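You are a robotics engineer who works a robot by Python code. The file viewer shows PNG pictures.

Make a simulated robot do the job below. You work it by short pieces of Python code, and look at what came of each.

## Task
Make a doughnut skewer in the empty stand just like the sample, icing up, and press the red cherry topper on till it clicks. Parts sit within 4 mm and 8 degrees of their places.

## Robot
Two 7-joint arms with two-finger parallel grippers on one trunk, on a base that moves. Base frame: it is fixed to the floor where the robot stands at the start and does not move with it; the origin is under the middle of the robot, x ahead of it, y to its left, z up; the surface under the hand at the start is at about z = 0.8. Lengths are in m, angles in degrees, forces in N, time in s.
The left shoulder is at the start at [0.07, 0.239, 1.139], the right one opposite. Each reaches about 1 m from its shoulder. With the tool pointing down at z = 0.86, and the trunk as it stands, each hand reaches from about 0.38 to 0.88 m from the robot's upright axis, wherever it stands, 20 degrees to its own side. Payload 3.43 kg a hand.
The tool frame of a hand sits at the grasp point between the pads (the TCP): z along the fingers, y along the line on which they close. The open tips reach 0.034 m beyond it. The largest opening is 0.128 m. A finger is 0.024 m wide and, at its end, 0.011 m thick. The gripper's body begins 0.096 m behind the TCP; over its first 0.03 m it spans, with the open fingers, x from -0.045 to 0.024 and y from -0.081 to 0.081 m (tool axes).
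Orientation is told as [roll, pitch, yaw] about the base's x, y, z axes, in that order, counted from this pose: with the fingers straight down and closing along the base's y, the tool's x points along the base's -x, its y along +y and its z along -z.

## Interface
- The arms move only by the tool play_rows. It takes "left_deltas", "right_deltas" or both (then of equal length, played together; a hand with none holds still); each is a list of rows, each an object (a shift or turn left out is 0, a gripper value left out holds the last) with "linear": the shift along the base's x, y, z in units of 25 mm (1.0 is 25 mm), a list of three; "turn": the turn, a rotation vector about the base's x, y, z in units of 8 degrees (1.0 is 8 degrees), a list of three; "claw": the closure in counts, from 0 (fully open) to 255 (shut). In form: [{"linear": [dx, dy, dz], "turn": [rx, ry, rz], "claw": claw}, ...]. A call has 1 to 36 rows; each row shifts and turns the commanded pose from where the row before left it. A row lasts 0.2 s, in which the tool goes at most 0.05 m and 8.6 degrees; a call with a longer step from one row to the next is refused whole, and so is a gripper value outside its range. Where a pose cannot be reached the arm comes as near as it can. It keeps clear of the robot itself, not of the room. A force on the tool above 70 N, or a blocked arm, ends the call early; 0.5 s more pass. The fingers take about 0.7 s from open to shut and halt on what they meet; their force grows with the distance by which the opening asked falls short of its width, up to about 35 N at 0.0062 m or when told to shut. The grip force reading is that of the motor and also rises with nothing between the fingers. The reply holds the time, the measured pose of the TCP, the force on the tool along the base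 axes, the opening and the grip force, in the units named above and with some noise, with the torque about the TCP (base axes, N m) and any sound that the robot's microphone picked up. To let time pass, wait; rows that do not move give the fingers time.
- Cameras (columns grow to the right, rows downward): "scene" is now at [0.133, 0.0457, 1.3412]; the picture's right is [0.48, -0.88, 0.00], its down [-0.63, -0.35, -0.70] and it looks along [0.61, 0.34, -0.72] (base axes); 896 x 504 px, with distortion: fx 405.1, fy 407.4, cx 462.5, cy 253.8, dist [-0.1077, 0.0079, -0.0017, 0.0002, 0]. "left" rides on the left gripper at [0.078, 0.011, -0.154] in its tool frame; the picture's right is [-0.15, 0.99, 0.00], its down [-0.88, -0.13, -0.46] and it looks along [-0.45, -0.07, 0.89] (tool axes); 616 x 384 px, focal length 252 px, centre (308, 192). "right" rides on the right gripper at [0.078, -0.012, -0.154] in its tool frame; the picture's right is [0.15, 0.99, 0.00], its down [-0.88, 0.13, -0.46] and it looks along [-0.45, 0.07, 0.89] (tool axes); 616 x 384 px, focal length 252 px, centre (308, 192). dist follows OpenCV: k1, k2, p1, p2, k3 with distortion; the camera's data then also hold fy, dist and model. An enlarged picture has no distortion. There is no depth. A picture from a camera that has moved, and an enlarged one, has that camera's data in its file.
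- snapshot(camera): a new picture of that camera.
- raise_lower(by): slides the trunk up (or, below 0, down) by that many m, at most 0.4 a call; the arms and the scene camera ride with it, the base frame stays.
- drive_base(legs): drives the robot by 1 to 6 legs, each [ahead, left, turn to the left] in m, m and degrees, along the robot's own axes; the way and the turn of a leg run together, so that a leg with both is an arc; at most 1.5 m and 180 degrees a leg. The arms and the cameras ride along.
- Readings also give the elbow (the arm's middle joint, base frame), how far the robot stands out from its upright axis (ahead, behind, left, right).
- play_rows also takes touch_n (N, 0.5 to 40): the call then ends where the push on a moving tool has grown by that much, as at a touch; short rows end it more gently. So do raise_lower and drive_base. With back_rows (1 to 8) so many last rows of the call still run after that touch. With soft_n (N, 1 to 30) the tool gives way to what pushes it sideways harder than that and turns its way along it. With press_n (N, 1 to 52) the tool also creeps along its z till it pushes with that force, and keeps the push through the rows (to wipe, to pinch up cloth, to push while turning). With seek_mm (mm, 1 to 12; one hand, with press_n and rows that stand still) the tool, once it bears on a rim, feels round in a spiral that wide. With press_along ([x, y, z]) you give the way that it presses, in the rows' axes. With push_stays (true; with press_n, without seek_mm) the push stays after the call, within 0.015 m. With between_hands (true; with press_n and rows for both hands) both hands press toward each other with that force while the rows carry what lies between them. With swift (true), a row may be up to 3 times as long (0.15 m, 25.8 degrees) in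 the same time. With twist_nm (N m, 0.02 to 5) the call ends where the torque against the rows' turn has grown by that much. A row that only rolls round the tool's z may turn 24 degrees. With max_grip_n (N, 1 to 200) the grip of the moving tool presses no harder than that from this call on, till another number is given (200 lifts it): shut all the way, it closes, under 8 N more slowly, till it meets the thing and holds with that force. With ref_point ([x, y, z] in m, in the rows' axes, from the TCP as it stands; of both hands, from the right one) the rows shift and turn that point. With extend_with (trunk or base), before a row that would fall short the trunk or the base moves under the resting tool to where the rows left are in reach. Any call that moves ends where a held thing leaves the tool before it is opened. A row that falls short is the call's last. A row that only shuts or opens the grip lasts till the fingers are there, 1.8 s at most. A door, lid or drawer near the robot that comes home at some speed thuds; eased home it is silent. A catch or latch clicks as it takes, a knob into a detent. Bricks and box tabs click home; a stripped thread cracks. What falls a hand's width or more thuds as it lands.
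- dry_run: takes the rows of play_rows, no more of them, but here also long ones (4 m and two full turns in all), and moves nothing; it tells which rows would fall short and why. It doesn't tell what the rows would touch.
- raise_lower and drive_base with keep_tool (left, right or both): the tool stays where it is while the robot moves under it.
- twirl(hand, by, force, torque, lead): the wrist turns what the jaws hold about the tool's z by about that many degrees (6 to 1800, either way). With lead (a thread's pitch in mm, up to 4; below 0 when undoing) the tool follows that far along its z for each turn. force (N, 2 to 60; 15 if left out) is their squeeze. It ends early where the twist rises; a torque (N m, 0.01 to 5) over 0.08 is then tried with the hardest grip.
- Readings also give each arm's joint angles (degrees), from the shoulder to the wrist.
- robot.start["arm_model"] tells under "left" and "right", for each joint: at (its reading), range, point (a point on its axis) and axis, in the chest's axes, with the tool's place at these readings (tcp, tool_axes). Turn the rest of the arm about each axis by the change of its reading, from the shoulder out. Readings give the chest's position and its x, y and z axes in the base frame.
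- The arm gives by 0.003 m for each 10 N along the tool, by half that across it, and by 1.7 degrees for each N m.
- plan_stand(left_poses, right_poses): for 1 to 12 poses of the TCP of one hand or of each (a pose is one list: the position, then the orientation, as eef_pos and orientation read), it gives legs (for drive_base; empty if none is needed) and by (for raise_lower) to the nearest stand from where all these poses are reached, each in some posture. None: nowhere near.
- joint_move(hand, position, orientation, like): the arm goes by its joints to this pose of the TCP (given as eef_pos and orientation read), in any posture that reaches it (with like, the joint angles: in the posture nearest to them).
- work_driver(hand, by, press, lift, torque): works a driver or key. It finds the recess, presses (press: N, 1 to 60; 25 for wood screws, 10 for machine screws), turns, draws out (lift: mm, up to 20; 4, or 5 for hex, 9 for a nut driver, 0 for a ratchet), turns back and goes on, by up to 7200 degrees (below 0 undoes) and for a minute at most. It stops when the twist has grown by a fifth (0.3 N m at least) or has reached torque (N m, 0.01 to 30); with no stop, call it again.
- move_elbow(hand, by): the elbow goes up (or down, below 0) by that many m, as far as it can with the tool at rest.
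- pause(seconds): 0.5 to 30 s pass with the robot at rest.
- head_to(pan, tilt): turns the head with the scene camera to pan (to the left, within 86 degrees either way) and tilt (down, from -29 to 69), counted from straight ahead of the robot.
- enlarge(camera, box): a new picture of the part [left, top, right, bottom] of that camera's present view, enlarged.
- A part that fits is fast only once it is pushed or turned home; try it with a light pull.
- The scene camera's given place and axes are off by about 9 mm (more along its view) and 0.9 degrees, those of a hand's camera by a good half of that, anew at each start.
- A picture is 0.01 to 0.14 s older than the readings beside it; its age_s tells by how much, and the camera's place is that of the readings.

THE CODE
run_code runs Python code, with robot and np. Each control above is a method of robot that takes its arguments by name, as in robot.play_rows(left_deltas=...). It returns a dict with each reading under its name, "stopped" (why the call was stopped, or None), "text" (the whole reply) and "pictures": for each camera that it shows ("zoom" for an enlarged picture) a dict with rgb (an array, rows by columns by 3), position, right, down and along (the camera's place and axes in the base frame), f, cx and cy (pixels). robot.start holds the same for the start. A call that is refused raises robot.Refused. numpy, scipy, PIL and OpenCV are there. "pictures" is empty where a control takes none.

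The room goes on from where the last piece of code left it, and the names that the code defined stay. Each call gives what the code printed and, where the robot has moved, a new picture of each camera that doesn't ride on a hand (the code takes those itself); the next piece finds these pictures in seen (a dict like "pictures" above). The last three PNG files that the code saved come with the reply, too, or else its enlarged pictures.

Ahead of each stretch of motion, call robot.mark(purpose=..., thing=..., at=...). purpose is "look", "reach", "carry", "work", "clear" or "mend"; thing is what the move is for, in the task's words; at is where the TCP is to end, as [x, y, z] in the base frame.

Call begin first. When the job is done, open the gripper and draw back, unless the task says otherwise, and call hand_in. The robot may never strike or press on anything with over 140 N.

Request:
begin()

```text
The code runs in /workdir/runs/start0.
time: 0.0
left_eef_pos: [0.369, 0.5306, 1.1211]
left_orientation: [-0.2, 0.2, 0.1]
left_ft_force: [-0.5, -0.4, 0.1]
left_ft_torque: [0.0, -0.01, -0.02]
left_width: 0.1283
left_finger_force: 0.0
left_joint angles: [17.7, 118.5, -5.2, 116.0, 120.4, -90.2, 20.3]
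left_elbow: [0.0405, 0.6155, 1.3382]
right_eef_pos: [0.6061, 0.0059, 1.0875]
right_orientation: [-0.1, 0.1, 0.0]
right_ft_force: [-0.4, 0.0, -0.6]
right_ft_torque: [0.03, -0.02, 0.01]
right_width: 0.1281
right_finger_force: 0.1
right_joint angles: [96.4, 10.7, -69.7, 84.0, -85.7, 111.9, -104.7]
right_elbow: [0.4936, -0.2877, 1.1987]
trunk travel left (down, up): [-0.619, 0.321]
robot x, y, heading: [0.0034, -0.0012, -0.2]
stands out: [0.656, 0.299, 0.703, 0.365]
chest position: [0.0049, 0.002, 1.1385]
chest axes: [[1.0, 0.0, -0.0032], [0.0, 1.0, -0.0019], [0.0032, 0.0019, 1.0]]
head pan, tilt: [28.8, 45.6]
at 0 s; pictures: scene
```

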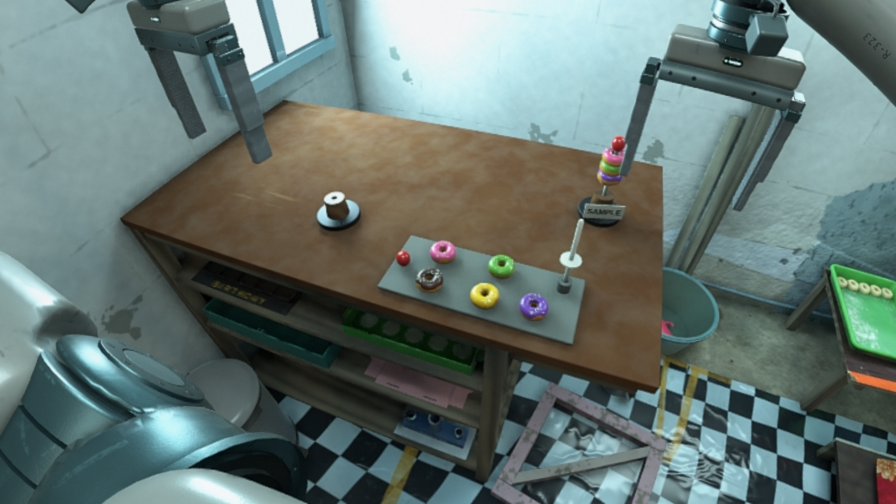

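```python
print({k:v for k,v in robot.start.items() if k not in ('pictures','text')})
p=robot.start['pictures']['scene']
print({k:v for k,v in p.items() if k!='rgb'})
from PIL import Image
Z={}
for n,b in dict(sample=[560,125,660,235],tray=[370,205,600,350],stand=[300,175,380,240]).items():
    r=robot.enlarge(camera='scene',box=b)
    z=r['pictures']['zoom'];Z[n]=z
    print(n,z['rgb'].shape,{k:v for k,v in z.items() if k!='rgb'})
    Image.fromarray(z['rgb']).save(n+'.png')
```

```text
{'stopped': None, 'time': 0.0, 'left_eef_pos': [0.369, 0.5306, 1.1211], 'left_orientation': [-0.2, 0.2, 0.1], 'left_ft_force': [-0.5, -0.4, 0.1], 'left_ft_torque': [0.0, -0.01, -0.02], 'left_width': 0.1283, 'left_finger_force': 0.0, 'left_joint angles': [17.7, 118.5, -5.2, 116.0, 120.4, -90.2, 20.3], 'left_elbow': [0.0405, 0.6155, 1.3382], 'right_eef_pos': [0.6061, 0.0059, 1.0875], 'right_orientation': [-0.1, 0.1, 0.0], 'right_ft_force': [-0.4, 0.0, -0.6], 'right_ft_torque': [0.03, -0.02, 0.01], 'right_width': 0.1281, 'right_finger_force': 0.1, 'right_joint angles': [96.4, 10.7, -69.7, 84.0, -85.7, 111.9, -104.7], 'right_elbow': [0.4936, -0.2877, 1.1987], 'trunk travel left (down, up)': [-0.619, 0.321], 'robot x, y, heading': [0.0034, -0.0012, -0.2], 'stands out': [0.656, 0.299, 0.703, 0.365], 'chest position': [0.0049, 0.002, 1.1385], 'chest axes': [[1.0, 0.0, -0.0032], [0.0, 1.0, -0.0019], [0.0032, 0.0019, 1.0]], 'head pan, tilt': [28.8, 45.6], 'arm_model': {'left': {'at': [17.67, 118.48, -5.18, 115.95, 120.43, -90.19, 20.25], 'range': [[-66.0, 170.0], [-23.0, 147.0], [-147.0, 147.0], [2.0, 144.0], [-164.0, 164.0], [-115.0, 115.0], [-172.0, 172.0]], 'point': [[0.0663, 0.1611, 0.0009], [0.0663, 0.2373, 0.001], [0.0475, 0.3501, 0.0596], [0.0354, 0.6149, 0.2037], [0.1461, 0.604, 0.2211],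 [0.3608, 0.5248, 0.2228], [0.3611, 0.5249, 0.1678]], 'axis': [[0.0, -1.0, -0.0019], [0.9518, -0.0006, 0.3066], [0.1462, -0.8781, -0.4556], [0.1825, 0.4766, -0.86], [-0.9382, 0.346, -0.0074], [-0.3459, -0.9382, -0.0044], [-0.0053, -0.0027, 1.0]], 'slides': [False, False, False, False, False, False, False], 'tcp': [0.3621, 0.5254, -0.0132], 'tool_axes': [[-1.0, -0.0002, -0.0053], [-0.0002, 1.0, 0.0027], [0.0053, 0.0027, -1.0]]}, 'right': {'at': [96.42, 10.73, -69.72, 84.03, -85.69, 111.86, -104.74], 'range': [[-66.0, 170.0], [-23.0, 147.0], [-147.0, 147.0], [2.0, 144.0], [-164.0, 164.0], [-115.0, 115.0], [-172.0, 172.0]], 'point': [[0.0663, -0.1655, 0.0003], [0.0663, -0.2416, 0.0001], [0.1918, -0.2656, 0.0146], [0.4888, -0.2914, 0.0603], [0.5453, -0.204, 0.1032], [0.5989, 0.0012, 0.1893], [0.5992, 0.0014, 0.1343]], 'axis': [[0.0, -1.0, -0.0019], [0.115, 0.0019, -0.9934], [0.976, -0.1864, 0.1126], [-0.172, -0.3424, 0.9237], [0.2343, 0.8965, 0.3759], [-0.967, 0.2546, -0.0044], [0.0053, 0.0027, -1.0]], 'slides': [False, False, False, False, False, False, False], 'tcp': [0.6001, 0.0018, -0.0467], 'tool_axes': [[-1.0, 0.0002, -0.0053], [0.0001, 1.0, 0.0027], [0.0053, 0.0027, -1.0]]}}}
{'position': array([0.133 , 0.0457, 1.3412]), 'right': array([ 4.815e-01, -8.764e-01,  1.000e-04]), 'down': array([-0.629 , -0.3456, -0.6964]), 'along': array([ 0.6104,  0.3352, -0.7177]), 'f': 405.1, 'cx': 462.5, 'cy': 253.8, 'fy': 407.4, 'dist': array([-0.1077,  0.0079, -0.0017,  0.0002,  0.    ]), 'model': 'radial', 'age_s': 0.093}
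sample (506, 896, 3) {'position': array([0.133 , 0.0457, 1.3412]), 'right': array([ 4.815e-01, -8.764e-01,  1.000e-04]), 'down': array([-0.629 , -0.3456, -0.6964]), 'along': array([ 0.6104,  0.3352, -0.7177]), 'f': 1797.5, 'cx': -224.5, 'cy': 588.8, 'age_s': 0.093}
tray (506, 896, 3) {'position': array([0.133 , 0.0457, 1.3412]), 'right': array([ 4.815e-01, -8.764e-01,  1.000e-04]), 'down': array([-0.629 , -0.3456, -0.6964]), 'along': array([ 0.6104,  0.3352, -0.7177]), 'f': 1395.7, 'cx': 367.7, 'cy': 169.1, 'age_s': 0.093}
stand (506, 896, 3) {'position': array([0.133 , 0.0457, 1.3412]), 'right': array([ 4.815e-01, -8.764e-01,  1.000e-04]), 'down': array([-0.629 , -0.3456, -0.6964]), 'along': array([ 0.6104,  0.3352, -0.7177]), 'f': 3094.6, 'cx': 1399.0, 'cy': 610.2, 'age_s': 0.093}
at 0 s; pictures: sample.png, tray.png, stand.png
```

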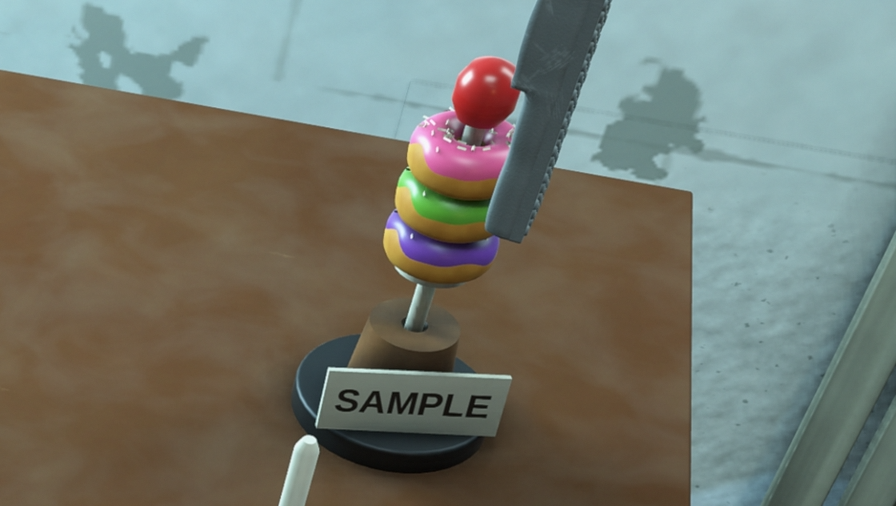

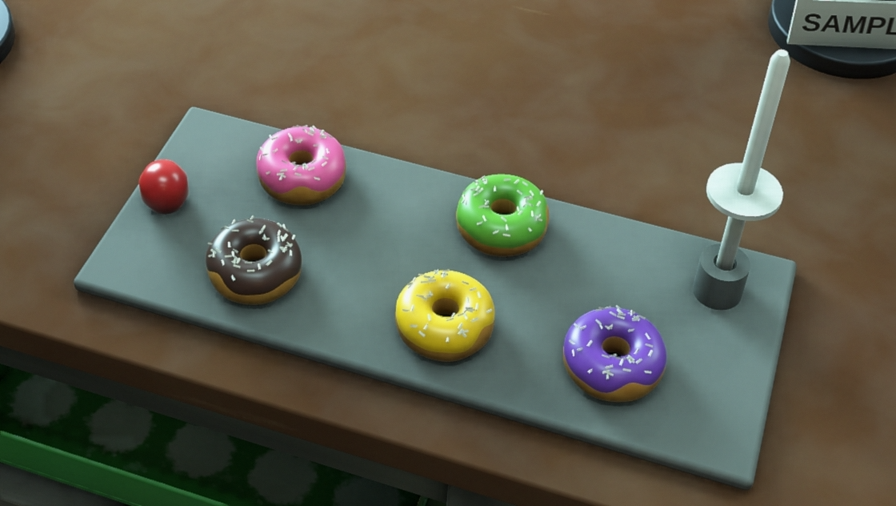

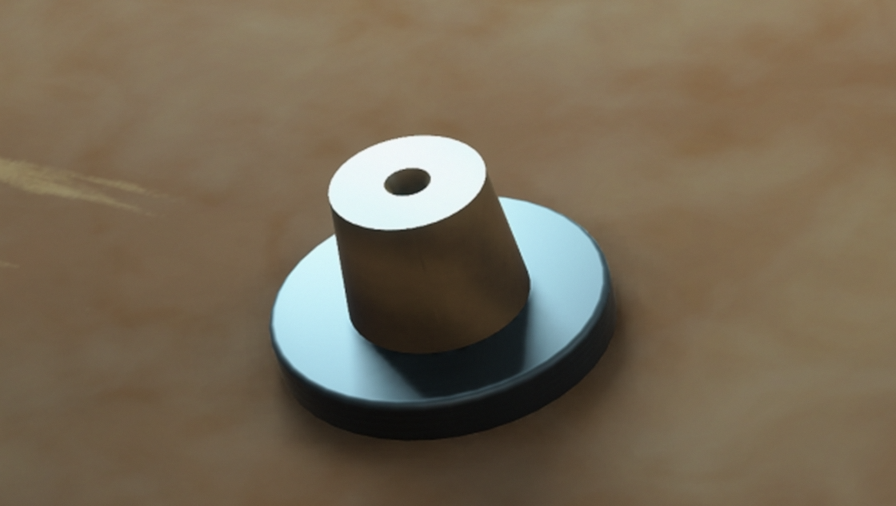

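```python
P0={}
for c in ['left','right']:
    r=robot.snapshot(camera=c)
    z=r['pictures'][c];P0[c]=z
    print(c,z['rgb'].shape,{k:v for k,v in z.items() if k!='rgb'})
    Image.fromarray(z['rgb']).save(c+'.png')
r=robot.enlarge(camera='scene',box=[535,210,610,300]);Z['skewer']=r['pictures']['zoom'];Image.fromarray(Z['skewer']['rgb']).save('skewer.png')
print({k:v for k,v in Z['skewer'].items() if k!='rgb'})
```

```text
left (384, 616, 3) {'position': array([0.2916, 0.5403, 1.2737]), 'right': array([1.461e-01, 9.893e-01, 7.000e-04]), 'down': array([ 0.8812, -0.1305,  0.4543]), 'along': array([ 0.4496, -0.0659, -0.8908]), 'f': 251.6, 'cx': 308.0, 'cy': 192.0, 'age_s': 0.117}
right (384, 616, 3) {'position': array([ 0.5307, -0.0051,  1.2415]), 'right': array([-1.468e-01,  9.891e-01, -7.000e-04]), 'down': array([0.8813, 0.1311, 0.454 ]), 'along': array([ 0.4491,  0.066 , -0.891 ]), 'f': 251.6, 'cx': 308.0, 'cy': 192.0, 'age_s': 0.111}
{'position': array([0.133 , 0.0457, 1.3412]), 'right': array([ 4.815e-01, -8.764e-01,  1.000e-04]), 'down': array([-0.629 , -0.3456, -0.6964]), 'along': array([ 0.6104,  0.3352, -0.7177]), 'f': 2250.2, 'cx': -170.3, 'cy': 245.2, 'age_s': 0.093}
at 0 s; pictures: left.png, right.png, skewer.png
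```

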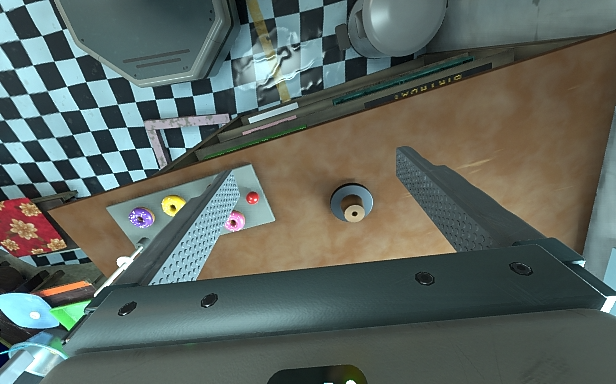

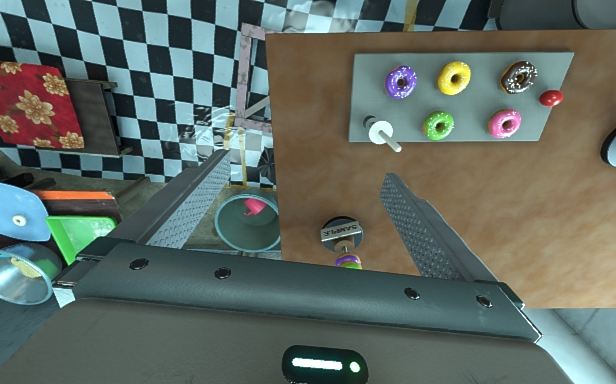

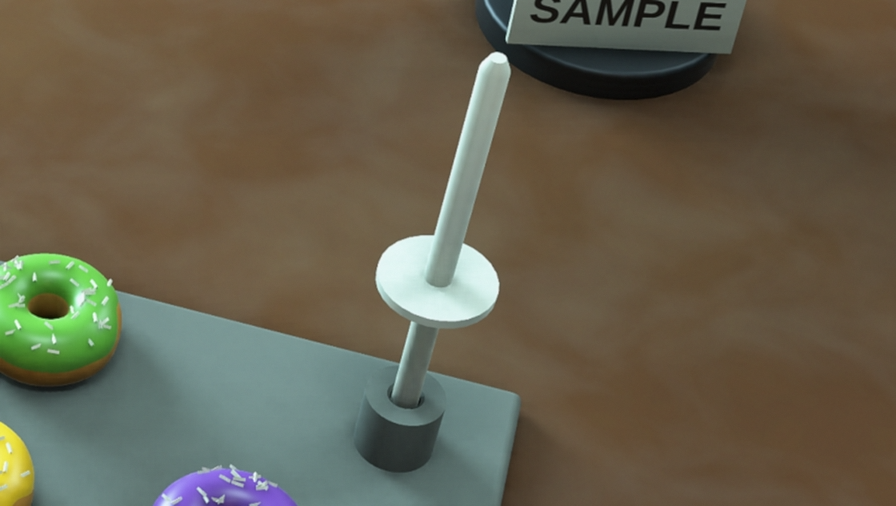

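```python
def zoom(cam,box,n):
    r=robot.enlarge(camera=cam,box=box)
    z=r['pictures']['zoom'];Z[n]=z
    print(n,z['rgb'].shape,{k:(np.round(v,4).tolist()) for k,v in z.items() if k!='rgb'})
    Image.fromarray(z['rgb']).save(n+'.png')
    return z
zoom('right',[340,45,480,165],'r1')
zoom('right',[470,40,590,150],'r2')
zoom('left',[320,175,385,235],'l1');
```

```text
r1 (384, 616, 3) {'position': [0.5307, -0.0051, 1.2415], 'right': [-0.1468, 0.9891, -0.0007], 'down': [0.8813, 0.1311, 0.454], 'along': [0.4491, 0.066, -0.891], 'f': 805.0, 'cx': -18.4, 'cy': 470.4, 'age_s': 0.111}
r2 (384, 616, 3) {'position': [0.5307, -0.0051, 1.2415], 'right': [-0.1468, 0.9891, -0.0007], 'down': [0.8813, 0.1311, 0.454], 'along': [0.4491, 0.066, -0.891], 'f': 878.2, 'cx': -459.2, 'cy': 530.6, 'age_s': 0.111}
l1 (384, 616, 3) {'position': [0.2916, 0.5403, 1.2737], 'right': [0.1461, 0.9893, 0.0007], 'down': [0.8812, -0.1305, 0.4543], 'along': [0.4496, -0.0659, -0.8908], 'f': 1610.0, 'cx': 23.2, 'cy': 108.8, 'age_s': 0.117}
at 0 s; pictures: r1.png, r2.png, l1.png
```

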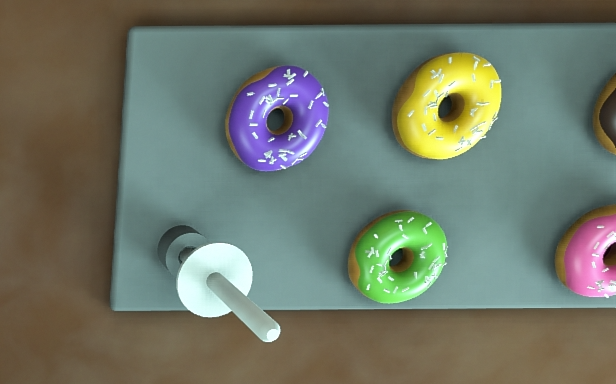

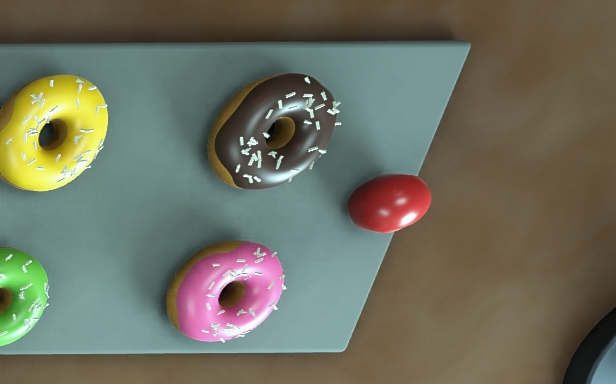

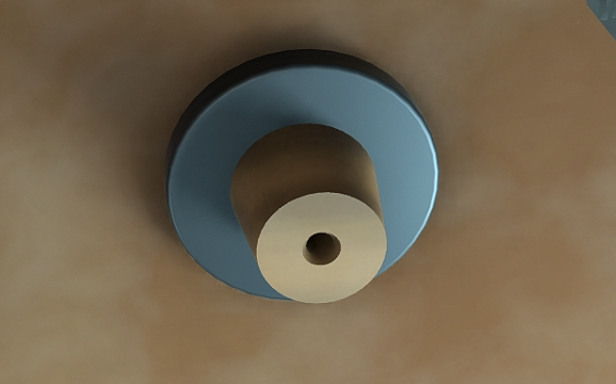

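```python
zoom('left',[205,150,305,240],'l2')
zoom('scene',[385,240,425,275],'cherry')
zoom('left',[95,180,200,280],'l3')
def ray(z,uv):
    d=np.array(z['along'])+np.array(z['right'])*(uv[0]-z['cx'])/z['f']+np.array(z['down'])*(uv[1]-z['cy'])/z.get('fy',z['f'])
    return np.array(z['position']),d/np.linalg.norm(d)
def tri(*obs):
    A=np.zeros((3,3));b=np.zeros(3);R=[]
    for z,uv in obs:
        if isinstance(z,str): z=Z[z]
        o,d=ray(z,uv);M=np.eye(3)-np.outer(d,d);A+=M;b+=M@o;R.append((o,M))
    p=np.linalg.solve(A,b)
    return np.round(p,4),[round(float(np.linalg.norm(M@(p-o))),4) for o,M in R]
def onz(z,uv,h):
    if isinstance(z,str): z=Z[z]
    o,d=ray(z,uv);return o+d*(h-o[2])/d[2]
def proj(z,p):
    if isinstance(z,str): z=Z[z]
    q=np.array(p)-z['position'];w=q@z['along']
    return np.stack([z['cx']+z['f']*(q@z['right'])/w,z['cy']+z.get('fy',z['f'])*(q@z['down'])/w],-1)
print('tip',tri(('skewer',(498,58)),('r1',(273,335))))
print('disc',tri(('skewer',(438,279)),('r1',(215,280))))
print('purple',tri(('tray',(616,341)),('r1',(281,119))))
print('green',tri(('tray',(503,202)),('r1',(404,259))))
print('pink',tri(('tray',(301,153)),('r2',(235,293))))
print('cherry',tri(('tray',(164,185)),('r2',(390,203))))
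print('tray c1',tri(('tray',(751,485)),('r1',(130,28))))
print('tray c2',tri(('tray',(794,262)),('r1',(112,309))))
print('tray c3',tri(('tray',(76,283)),('r2',(469,44))))
print('tray c4',tri(('tray',(193,107)),('r2',(345,351))))
print('stand',tri(('stand',(407,181)),('l1',(322,248))))
```

```text
l2 (384, 616, 3) {'position': [0.2916, 0.5403, 1.2737], 'right': [0.1461, 0.9893, 0.0007], 'down': [0.8812, -0.1305, 0.4543], 'along': [0.4496, -0.0659, -0.8908], 'f': 1073.3, 'cx': 534.1, 'cy': 179.2, 'age_s': 0.117}
cherry (506, 896, 3) {'position': [0.133, 0.0457, 1.3412], 'right': [0.4815, -0.8764, 0.0001], 'down': [-0.629, -0.3456, -0.6964], 'along': [0.6104, 0.3352, -0.7177], 'f': 4614.5, 'cx': 1105.2, 'cy': 209.8, 'age_s': 0.093}
l3 (384, 616, 3) {'position': [0.2916, 0.5403, 1.2737], 'right': [0.1461, 0.9893, 0.0007], 'down': [0.8812, -0.1305, 0.4543], 'along': [0.4496, -0.0659, -0.8908], 'f': 966.0, 'cx': 924.3, 'cy': 46.1, 'age_s': 0.117}
tip (array([0.6018, 0.1087, 0.9593]), [0.0032, 0.0032])
disc (array([0.6021, 0.1088, 0.8761]), [0.0038, 0.0038])
purple (array([0.5338, 0.1368, 0.8223]), [0.0029, 0.0029])
green (array([0.588 , 0.2194, 0.8235]), [0.003, 0.003])
pink (array([0.5689, 0.3265, 0.8234]), [0.0026, 0.0026])
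cherry (array([0.5213, 0.3817, 0.8157]), [0.003, 0.003])
tray c1 (array([0.5059, 0.0595, 0.799 ]), [0.0038, 0.0038])
tray c2 (array([0.6414, 0.0809, 0.8001]), [0.0038, 0.0038])
tray c3 (array([0.4552, 0.3916, 0.8003]), [0.0032, 0.0032])
tray c4 (array([0.5892, 0.4106, 0.8032]), [0.0038, 0.0038])
stand (array([0.5828, 0.5962, 0.8261]), [0.0005, 0.0005])
at 0 s; pictures: l2.png, cherry.png, l3.png
```

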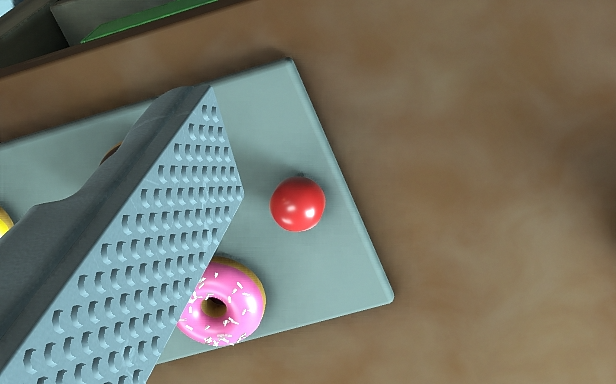

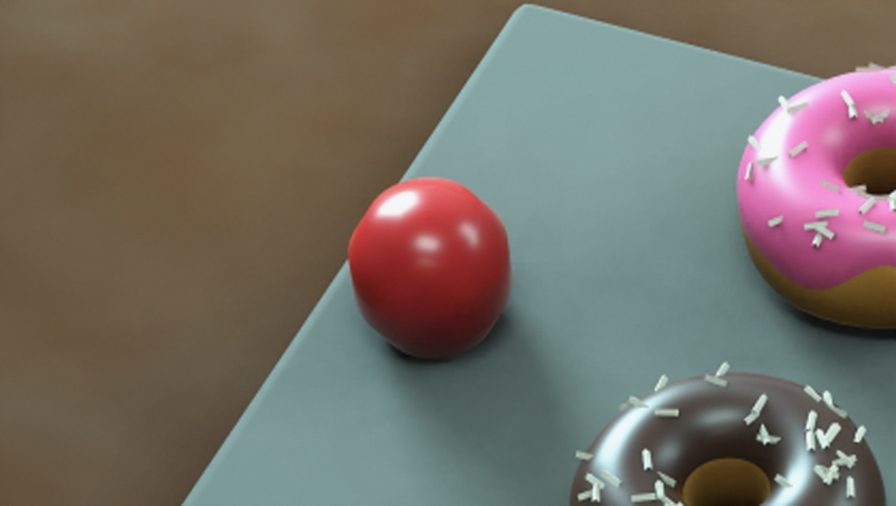

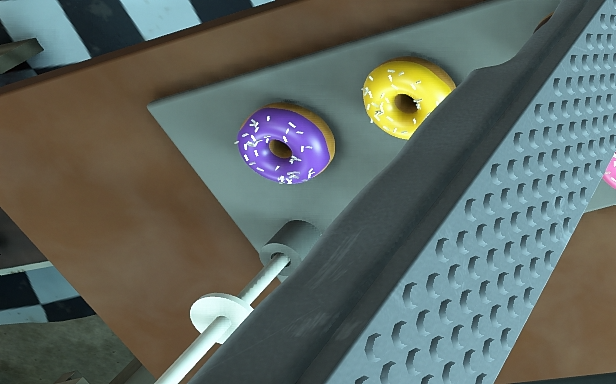

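```python
from scipy.spatial.transform import Rotation as Rot
from PIL import ImageDraw
import cv2
R0=np.diag([-1.,1,-1])
def Rtool(ori): return Rot.from_euler('xyz',ori,degrees=True).as_matrix()@R0
S=robot.start
zoom('left',[190,150,270,215],'lf1');zoom('left',[375,130,455,200],'lf2')
zoom('scene',[160,80,300,175],'sf')
Rl=Rtool(S['left_orientation']);pl=np.array(S['left_eef_pos'])
for n in ['lf1','lf2','sf']:
    im=Image.fromarray(Z[n]['rgb']);d=ImageDraw.Draw(im)
    for sy in (-1,1):
        for sx in (-1,1):
            for t in (0,0.011):
                u,v=proj(n,pl+Rl@np.array([sx*0.012,sy*(0.064+t),0.034]))
                d.ellipse([u-2,v-2,u+2,v+2],fill='red' if t==0 else 'yellow')
    im.save(n+'.png')
```

```text
lf1 (384, 616, 3) {'position': [0.2916, 0.5403, 1.2737], 'right': [0.1461, 0.9893, 0.0007], 'down': [0.8812, -0.1305, 0.4543], 'along': [0.4496, -0.0659, -0.8908], 'f': 1486.1, 'cx': 768.8, 'cy': 248.1, 'age_s': 0.117}
lf2 (384, 616, 3) {'position': [0.2916, 0.5403, 1.2737], 'right': [0.1461, 0.9893, 0.0007], 'down': [0.8812, -0.1305, 0.4543], 'along': [0.4496, -0.0659, -0.8908], 'f': 1380.0, 'cx': -279.0, 'cy': 340.1, 'age_s': 0.117}
sf (506, 896, 3) {'position': [0.133, 0.0457, 1.3412], 'right': [0.4815, -0.8764, 0.0001], 'down': [-0.629, -0.3456, -0.6964], 'along': [0.6104, 0.3352, -0.7177], 'f': 1879.1, 'cx': 1602.7, 'cy': 876.1, 'age_s': 0.093}
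at 0 s; pictures: lf1.png, lf2.png, sf.png
```

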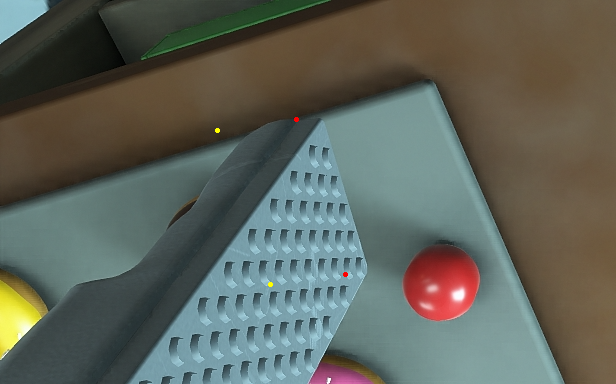

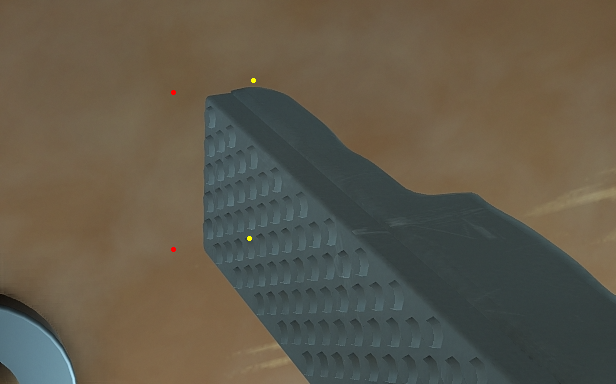

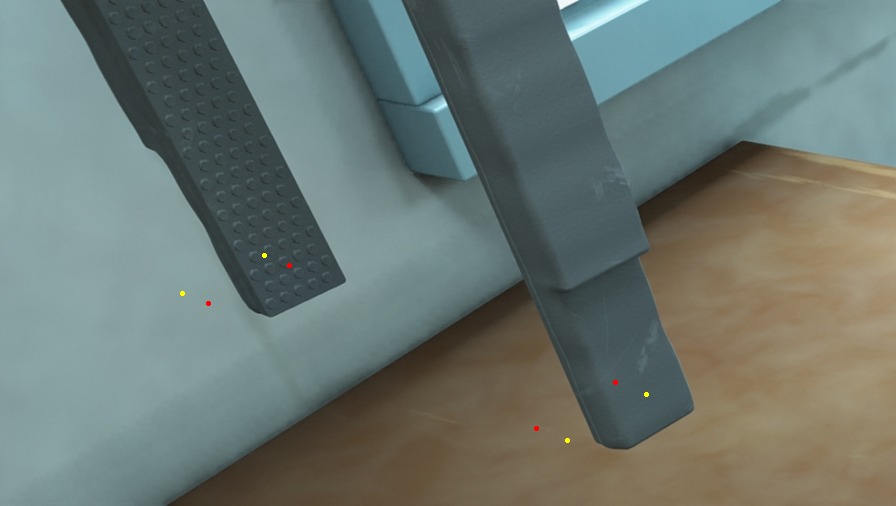

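```python
zoom('right',[180,135,260,200],'rf1');zoom('right',[360,160,440,225],'rf2')
zoom('scene',[605,140,775,225],'sf2')
Rr=Rtool(S['right_orientation']);pr=np.array(S['right_eef_pos'])
for n in ['rf1','rf2','sf2']:
    im=Image.fromarray(Z[n]['rgb']);d=ImageDraw.Draw(im)
    for sy in (-1,1):
        for sx in (-1,1):
            for t in (0,):
                u,v=proj(n,pr+Rr@np.array([sx*0.012,sy*(0.064+t),0.034]))
                d.ellipse([u-2,v-2,u+2,v+2],fill='red' if t==0 else 'yellow');d.text((u+3,v),f'{sx},{sy}',fill='yellow')
    im.save(n+'.png')
```

```text
rf1 (384, 616, 3) {'position': [0.5307, -0.0051, 1.2415], 'right': [-0.1468, 0.9891, -0.0007], 'down': [0.8813, 0.1311, 0.454], 'along': [0.4491, 0.066, -0.891], 'f': 1486.1, 'cx': 827.9, 'cy': 336.7, 'age_s': 0.111}
rf2 (384, 616, 3) {'position': [0.5307, -0.0051, 1.2415], 'right': [-0.1468, 0.9891, -0.0007], 'down': [0.8813, 0.1311, 0.454], 'along': [0.4491, 0.066, -0.891], 'f': 1486.1, 'cx': -235.5, 'cy': 189.0, 'age_s': 0.111}
sf2 (506, 896, 3) {'position': [0.133, 0.0457, 1.3412], 'right': [0.4815, -0.8764, 0.0001], 'down': [-0.629, -0.3456, -0.6964], 'along': [0.6104, 0.3352, -0.7177], 'f': 1863.9, 'cx': -665.0, 'cy': 600.6, 'age_s': 0.093}
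at 0 s; pictures: rf1.png, rf2.png, sf2.png
```

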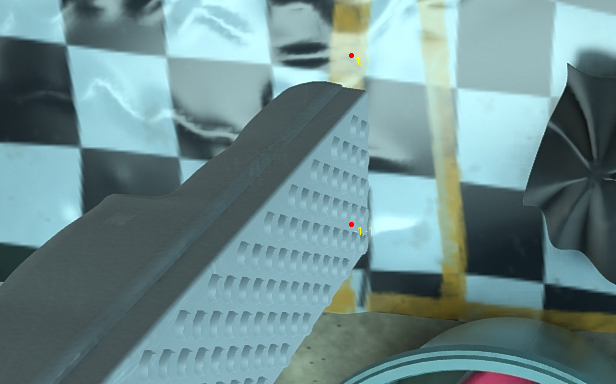

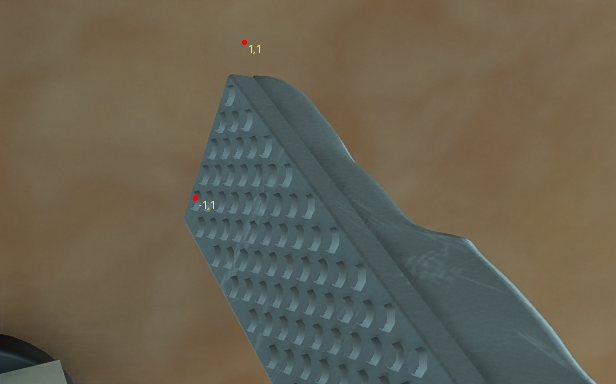

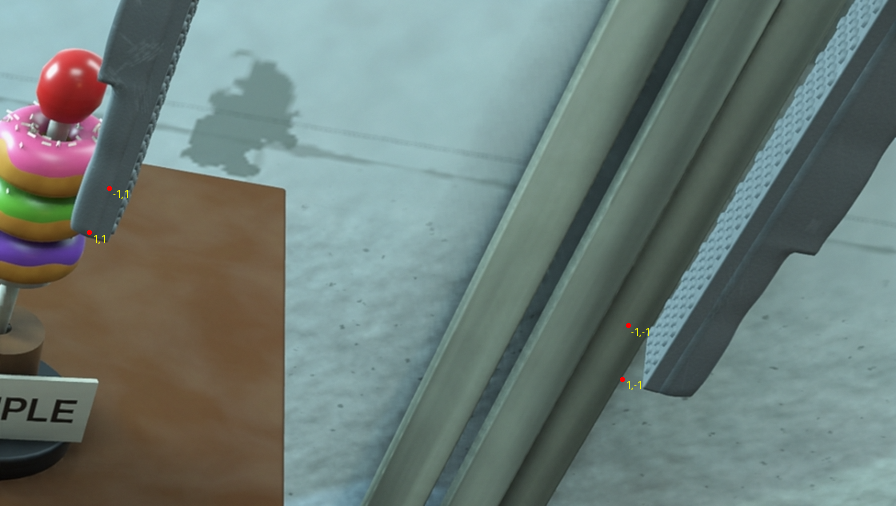

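```python
from scipy.optimize import least_squares
CAM={n:'scene' for n in ['sample','tray','stand','skewer','cherry','sf','sf2']}
CAM.update({n:'left' for n in ['l1','l2','l3','lf1','lf2']});CAM.update({n:'right' for n in ['r1','r2','rf1','rf2']})
def corr(z,e):
    M=np.stack([z['right'],z['down'],z['along']],1)
    U,_,Vt=np.linalg.svd(M);M=U@Vt
    M2=M@Rot.from_rotvec(e[3:]).as_matrix()
    return dict(position=z['position']+M@e[:3],right=M2[:,0],down=M2[:,1],along=M2[:,2],f=z['f'],cx=z['cx'],cy=z['cy'],rgb=z['rgb'])
# finger obs: (zoom, tcp, R, width, sx, sy, uv)
FO=[('lf1',pl,Rl,.1283,1,-1,(322,118)),('lf1',pl,Rl,.1283,-1,-1,(367,270)),('lf2',pl,Rl,.1283,1,1,(206,96)),('lf2',pl,Rl,.1283,-1,1,(204,247)),
('sf',pl,Rl,.1283,1,1,(270,317)),('sf',pl,Rl,.1283,-1,1,(346,281)),
('rf1',pr,Rr,.1281,1,-1,(367,90)),('rf1',pr,Rr,.1281,-1,-1,(364,252)),('rf2',pr,Rr,.1281,1,1,(230,74)),('rf2',pr,Rr,.1281,-1,1,(185,219)),
('sf2',pr,Rr,.1281,1,-1,(644,389)),('sf2',pr,Rr,.1281,-1,-1,(647,337)),('sf2',pr,Rr,.1281,1,1,(108,240))]
PO={'tip':[('skewer',(498,58)),('r1',(273,335))],
'disc':[('skewer',(438,279)),('r1',(215,280))],
'purple':[('tray',(616,341)),('r1',(281,119)),('l3',(279,150))],
'green':[('tray',(503,202)),('r1',(404,259))],
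'yellow':[('tray',(446,302)),('r1',(454,106)),('l3',(403,104))],
'pink':[('tray',(301,153)),('r2',(235,293)),('l2',(212,309))],
'cherry':[('cherry',(430,267)),('r2',(390,203)),('l2',(298,204))],
'c1':[('tray',(752,485)),('r1',(130,28)),('l3',(147,105))],
'c2':[('tray',(795,262)),('r1',(111,310))],
'c3':[('tray',(75,283)),('r2',(470,43)),('l2',(291,59))],
'c4':[('tray',(192,106)),('r2',(345,352)),('l2',(395,302))],
'stand':[('stand',(407,181)),('l1',(322,248))]}
PW={'purple':1.0,'green':1.0,'yellow':1.0,'pink':1.0}
FN={'scene':405.,'left':252.,'right':252.}
def bundle(verbose=True):
    global E,PT,FG
    names=list(PO);cams=['scene','left','right']
    x0=np.r_[np.zeros(18),np.zeros(3),np.concatenate([tri(*PO[n])[0] for n in names])]
    def res(x):
        E={c:x[6*i:6*i+6] for i,c in enumerate(cams)};g=x[18:21];r=[]
        for c in cams:
            k=1 if c=='scene' else .55
            r+=list(E[c][:3]/(np.array([.005,.005,.008])*k))+list(E[c][3:]/(np.radians(.55)*k))
        r+=list(g/np.array([.001,.0007,.0007]))
        C={n:corr(Z[n],E[CAM[n]]) for n in set([o[0] for o in FO]+[o[0] for v in PO.values() for o in v])}
        for n,p,R,w,sx,sy,uv in FO:
            q=p+R@np.array([sx*(.012+g[0]),sy*(w/2+g[1]),.034+g[2]])
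            r+=list((proj(C[n],q)-uv)/C[n]['f']*FN[CAM[n]]/0.6)
        for i,k in enumerate(names):
            for n,uv in PO[k]:
                r+=list((proj(C[n],x[21+3*i:24+3*i])-uv)/C[n]['f']*FN[CAM[n]]/PW.get(k,.45))
        return np.array(r)
    s=least_squares(res,x0,x_scale=.001)
    cov=np.linalg.inv(s.jac.T@s.jac);sd=np.sqrt(np.diag(cov))
    E={c:s.x[6*i:6*i+6] for i,c in enumerate(cams)};FG=s.x[18:21]
    PT={k:s.x[21+3*i:24+3*i] for i,k in enumerate(names)}
    if verbose:
        print('chi2',2*s.cost,len(s.fun)-len(x0),'max',np.abs(s.fun).max(),np.abs(s.fun).argmax())
        for i,c in enumerate(cams): print(c,np.round(E[c][:3]*1000,1),np.round(np.degrees(E[c][3:]),2),np.round(sd[6*i:6*i+3]*1000,1))
        print('finger',np.round(FG*1000,2))
        for i,k in enumerate(names): print(k,np.round(PT[k],4),np.round(sd[21+3*i:24+3*i]*1000,1))
    return s
s=bundle()
def C(n): return corr(Z[n],E[CAM[n]])
```

```text
chi2 19.49586259007858 52 max 1.5677364418957074 14
scene [-3.8  3.2 -6.8] [ 0.5  -0.46 -0.11] [2.9 2.1 1. ]
left [-3.2  1.4  0.7] [ 0.4  -0.15 -0.24] [0.7 0.8 1.3]
right [-0.6 -3.1 -6.9] [0.05 0.15 0.03] [0.7 0.9 1.4]
finger [-0.32  0.32  0.08]
tip [0.5975 0.1126 0.9615] [0.9 0.6 1.5]
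disc [0.5973 0.1127 0.8789] [1.1 0.7 1.9]
purple [0.5285 0.1411 0.8246] [1.5 1.1 2.5]
green [0.5832 0.2246 0.8255] [2.  2.  3.7]
yellow [0.5106 0.2207 0.8251] [1.4 1.2 2.4]
pink [0.564  0.3334 0.8248] [1.6 1.5 2.4]
cherry [0.5153 0.3884 0.8177] [1.1 0.9 1.8]
c1 [0.5002 0.0627 0.8037] [1.2 0.6 2.1]
c2 [0.6372 0.0847 0.8032] [1.7 0.8 2.7]
c3 [0.4482 0.3983 0.803 ] [1.1 0.9 1.8]
c4 [0.5851 0.4198 0.8044] [1.3 1.1 2. ]
stand [0.5631 0.5891 0.8492] [1.7 1.5 2.4]
at 0 s; pictures: none, as the robot has not moved
```

```python
def circ(n,pts,h):
    q=np.array([onz(C(n),uv,h)[:2] for uv in pts])
    A=np.c_[2*q,np.ones(len(q))];b=(q**2).sum(1);x=np.linalg.lstsq(A,b,rcond=None)[0]
    r=np.sqrt(x[2]+x[0]**2+x[1]**2)
    return np.round(x[:2],4),round(r,4),np.round((np.linalg.norm(q-x[:2],axis=1)-r)*1000,1)
print('stand hole',circ('stand',[(384,184),(431,178),(408,168),(406,195)],.849),circ('l1',[(303,249),(341,248),(322,232),(322,265)],.849))
print('stand top',circ('stand',[(329,193),(486,170),(415,135),(395,230)],.849),circ('l1',[(257,252),(386,243),(325,192),(318,303)],.849))
for h in (.808,.811):print('stand base',h,circ('stand',[(271,325),(608,280),(400,404),(520,197),(560,350)],h),circ('l1',[(168,192),(438,175),(305,65),(275,299)],h))
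print('disc',circ('skewer',[(376,274),(499,284),(432,236),(445,322)],.879),circ('r1',[(177,281),(253,277),(216,243),(212,317)],.879))
def height_on_axis(n,uv,xy):
    o,d=ray(C(n),uv);t=((np.array(xy)-o[:2])@d[:2])/(d[:2]@d[:2]);p=o+t*d;return np.round(p,4)
print('holder top',height_on_axis('skewer',(405,396),PT['disc'][:2]))
print('holder hole',circ('skewer',[(386,393),(424,398),(407,408),(391,402)],.827))
def diam(n,px,p): c=C(n);return round(px/c['f']*((np.array(p)-c['position'])@c['along']),4)
print('rod',diam('skewer',31,[.597,.113,.92]),diam('skewer',27,[.597,.113,.84]))
print('purple',circ('r1',[(225,127),(329,108),(285,66),(268,171)],.815),circ('r1',[(267,122),(293,118),(281,106),(279,135)],.817))
print('cherry',diam('l2',55,PT['cherry']),diam('cherry',160,PT['cherry']),diam('cherry',181,PT['cherry']))
ps=onz(C('sample'),(414,325),.849);print('sample',ps)
for k,uv in dict(cherry=(487,93),pinktop=(472,130),).items(): print(k,height_on_axis('sample',uv,ps[:2]))
zoom('scene',[590,130,635,200],'sample2');CAM['sample2']='scene'
zoom('right',[305,205,385,280],'rs');CAM['rs']='right'
zoom('scene',[545,265,585,300],'holder');CAM['holder']='scene'
```

```text
stand hole (array([0.5628, 0.589 ]), np.float64(0.0059), array([ 0.1,  0.1, -0.1, -0.1])) (array([0.5639, 0.5891]), np.float64(0.0059), array([-0.1, -0.1,  0.1,  0.1]))
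stand top (array([0.5628, 0.5889]), np.float64(0.0202), array([-0.1, -0.1,  0.1,  0.1])) (array([0.5638, 0.5889]), np.float64(0.0199), array([-0.1, -0.1,  0.1,  0.1]))
stand base 0.808 (array([0.5654, 0.5923]), np.float64(0.0446), array([-0.1,  0.4,  0.4, -0.1, -0.6])) (array([0.5652, 0.5892]), np.float64(0.0446), array([-0., -0.,  0.,  0.]))
stand base 0.811 (array([0.5629, 0.5892]), np.float64(0.0443), array([-0.1,  0.4,  0.4, -0.1, -0.6])) (array([0.5634, 0.5889]), np.float64(0.0443), array([-0., -0.,  0.,  0.]))
disc (array([0.5973, 0.1129]), np.float64(0.0172), array([ 0.1,  0.1, -0.1, -0.1])) (array([0.5976, 0.1128]), np.float64(0.0171), array([ 0.1,  0.1, -0.2, -0.1]))
holder top [0.5973 0.113  0.8276]
holder hole (array([0.5986, 0.1134]), np.float64(0.0057), array([-0. ,  0. , -0. ,  0.1]))
rod 0.0085 0.008
purple (array([0.5289, 0.1418]), np.float64(0.0245), array([ 0.8,  0.8, -0.8, -0.7])) (array([0.529 , 0.1427]), np.float64(0.0064), array([-0.1, -0.1,  0.1,  0.1]))
cherry 0.0265 0.0254 0.0287
sample [0.83624483 0.11521155 0.849     ]
cherry [0.8363 0.1146 0.9656]
pinktop [0.8362 0.116  0.9484]
sample2 (506, 896, 3) {'position': [0.133, 0.0457, 1.3412], 'right': [0.4815, -0.8764, 0.0001], 'down': [-0.629, -0.3456, -0.6964], 'along': [0.6104, 0.3352, -0.7177], 'f': 2821.5, 'cx': -620.4, 'cy': 882.0, 'age_s': 0.093}
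rs (384, 616, 3) {'position': [0.5307, -0.0051, 1.2415], 'right': [-0.1468, 0.9891, -0.0007], 'down': [0.8813, 0.1311, 0.454], 'along': [0.4491, 0.066, -0.891], 'f': 1288.0, 'cx': 118.6, 'cy': -66.6, 'age_s': 0.111}
holder (506, 896, 3) {'position': [0.133, 0.0457, 1.3412], 'right': [0.4815, -0.8764, 0.0001], 'down': [-0.629, -0.3456, -0.6964], 'along': [0.6104, 0.3352, -0.7177], 'f': 4614.5, 'cx': -730.3, 'cy': -76.3, 'age_s': 0.093}
at 0 s; pictures: sample2.png, rs.png, holder.png
```

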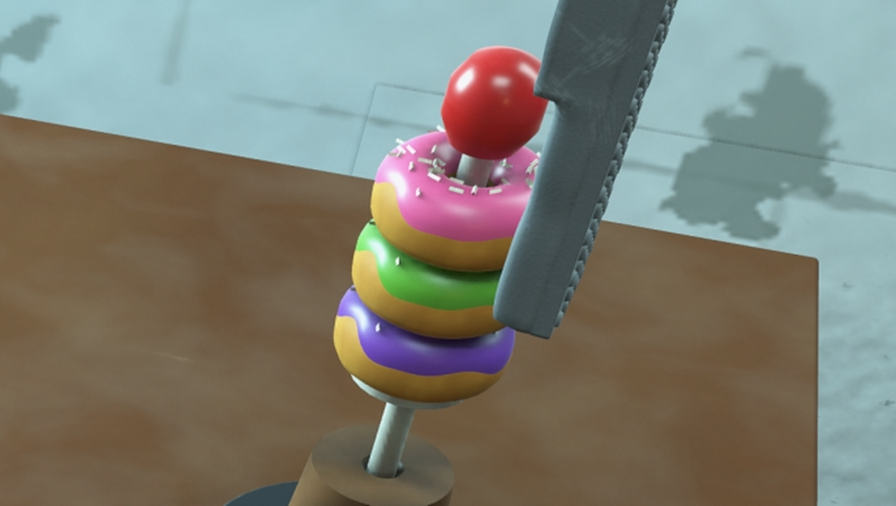

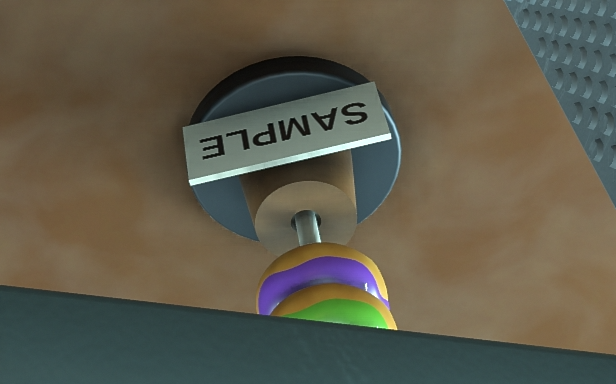

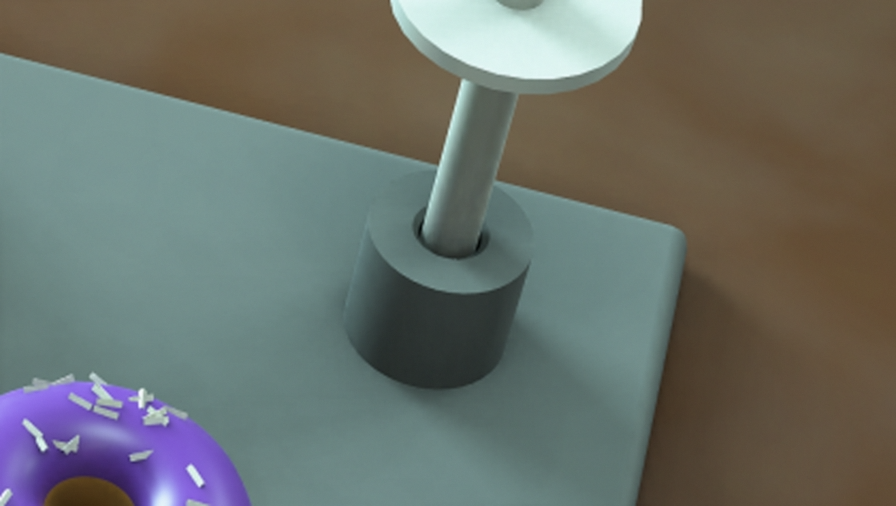

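```python
ST=dict(S)
def claw(w): return int(round(np.clip(255*(1-w/0.128),0,255)))
def dense(pts,rad=0.04):
    pts=[np.array(p,float) for p in pts];out=[pts[0]]
    for i in range(1,len(pts)-1):
        a,b,c=pts[i-1:i+2];la=np.linalg.norm(b-a);lc=np.linalg.norm(c-b)
        rr=rad[i-1] if hasattr(rad,'__len__') else rad
        p0=b+(a-b)/la*min(rr,la*(.5 if i>1 else 1));p2=b+(c-b)/lc*min(rr,lc*(.5 if i<len(pts)-2 else 1))
        for t in np.linspace(0,1,20): out.append((1-t)**2*p0+2*t*(1-t)*b+t*t*p2)
    out.append(pts[-1]);return np.array(out)
def rows(hand,pts,ori=None,w=None,step=0.04,n=None,rad=0.04,start=None,ori0=None,wfrom=0,turn=(0,1)):
    p0=np.array(ST[hand+'_eef_pos'] if start is None else start)
    D=dense([p0]+list(pts),rad);L=np.r_[0,np.cumsum(np.linalg.norm(np.diff(D,axis=0),axis=1))]
    if n is None: n=max(2,int(np.ceil(L[-1]/step))+3)
    k=np.arange(n);v=np.minimum(1,np.minimum((k+.7)/3,(n-1-k+.5)/3.5));s=np.r_[0,np.cumsum(v)]/v.sum()
    Pp=np.stack([np.interp(s*L[-1],L,D[:,j]) for j in range(3)],1)
    rv=np.zeros(3)
    if ori is not None:
        rv=(Rot.from_euler('xyz',ori,degrees=True)*Rot.from_euler('xyz',ST[hand+'_orientation'] if ori0 is None else ori0,degrees=True).inv()).as_rotvec(degrees=True)
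    st=np.clip((s-turn[0])/(turn[1]-turn[0]),0,1)
    out=[]
    for i in range(n):
        r={'linear':((Pp[i+1]-Pp[i])/.025).tolist(),'turn':(rv*(st[i+1]-st[i])/8).tolist()}
        if w is not None and i>=wfrom: r['claw']=claw(w)
        out.append(r)
    return out
def show(r):
    ST.update({k:v for k,v in r.items() if k not in('pictures',)})
    print({k:r.get(k) for k in ['time','stopped','left_eef_pos','left_orientation','left_ft_force','left_ft_torque','left_width','left_finger_force']})
    for k in r:
        if k not in S: print('  ',k,':',r[k])
    return r
def play(**k): return show(robot.play_rows(**k))
SK=np.array([.5974,.1127]);SD=np.array([.5632,.5890]);YAW=20
Lr=rows('left',[[*SK,1.06],[*SK,1.02]],ori=[0,0,YAW],w=.045)
Rr_=rows('right',[[.50,-.23,1.10]],n=len(Lr))
print(len(Lr),max(np.linalg.norm(r['linear'])*.025 for r in Lr))
print(robot.dry_run(left_deltas=Lr,right_deltas=Rr_)['text'])
way=[[*SK,1.02],[*SK,.93],[*SK,1.0],[*SD,1.0],[*SD,.91],[*SD,1.03],[.5285,.141,.95],[.5285,.141,.84],[.515,.388,.95],[.515,.388,.84]]
ex=[{'linear':((np.array(b)-a)/.025).tolist()} for a,b in zip(way,way[1:])]
print(robot.dry_run(left_deltas=Lr+ex,right_deltas=Rr_+[{'linear':[0,0,0]}]*len(ex))['text'])
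```

```text
16 0.03906009023716754
left hand would fall short: row 13, 14 (row 13: joint 1, 2 at its end (1 is at the shoulder); short by 0.021 m and 1.0 degrees; the last pose is in reach with the trunk moved by -0.05 m; with extend_with the robot looks for a place from which the rows are in reach)
left hand would fall short: row 13, 14, 15, 16, 17, 18, 19, 23, 24 (row 13: joint 1, 2 at its end (1 is at the shoulder); short by 0.021 m and 1.0 degrees; another posture of the arm reaches the last pose; with extend_with the robot looks for a place from which the rows are in reach)
at 0 s; pictures: scene
```

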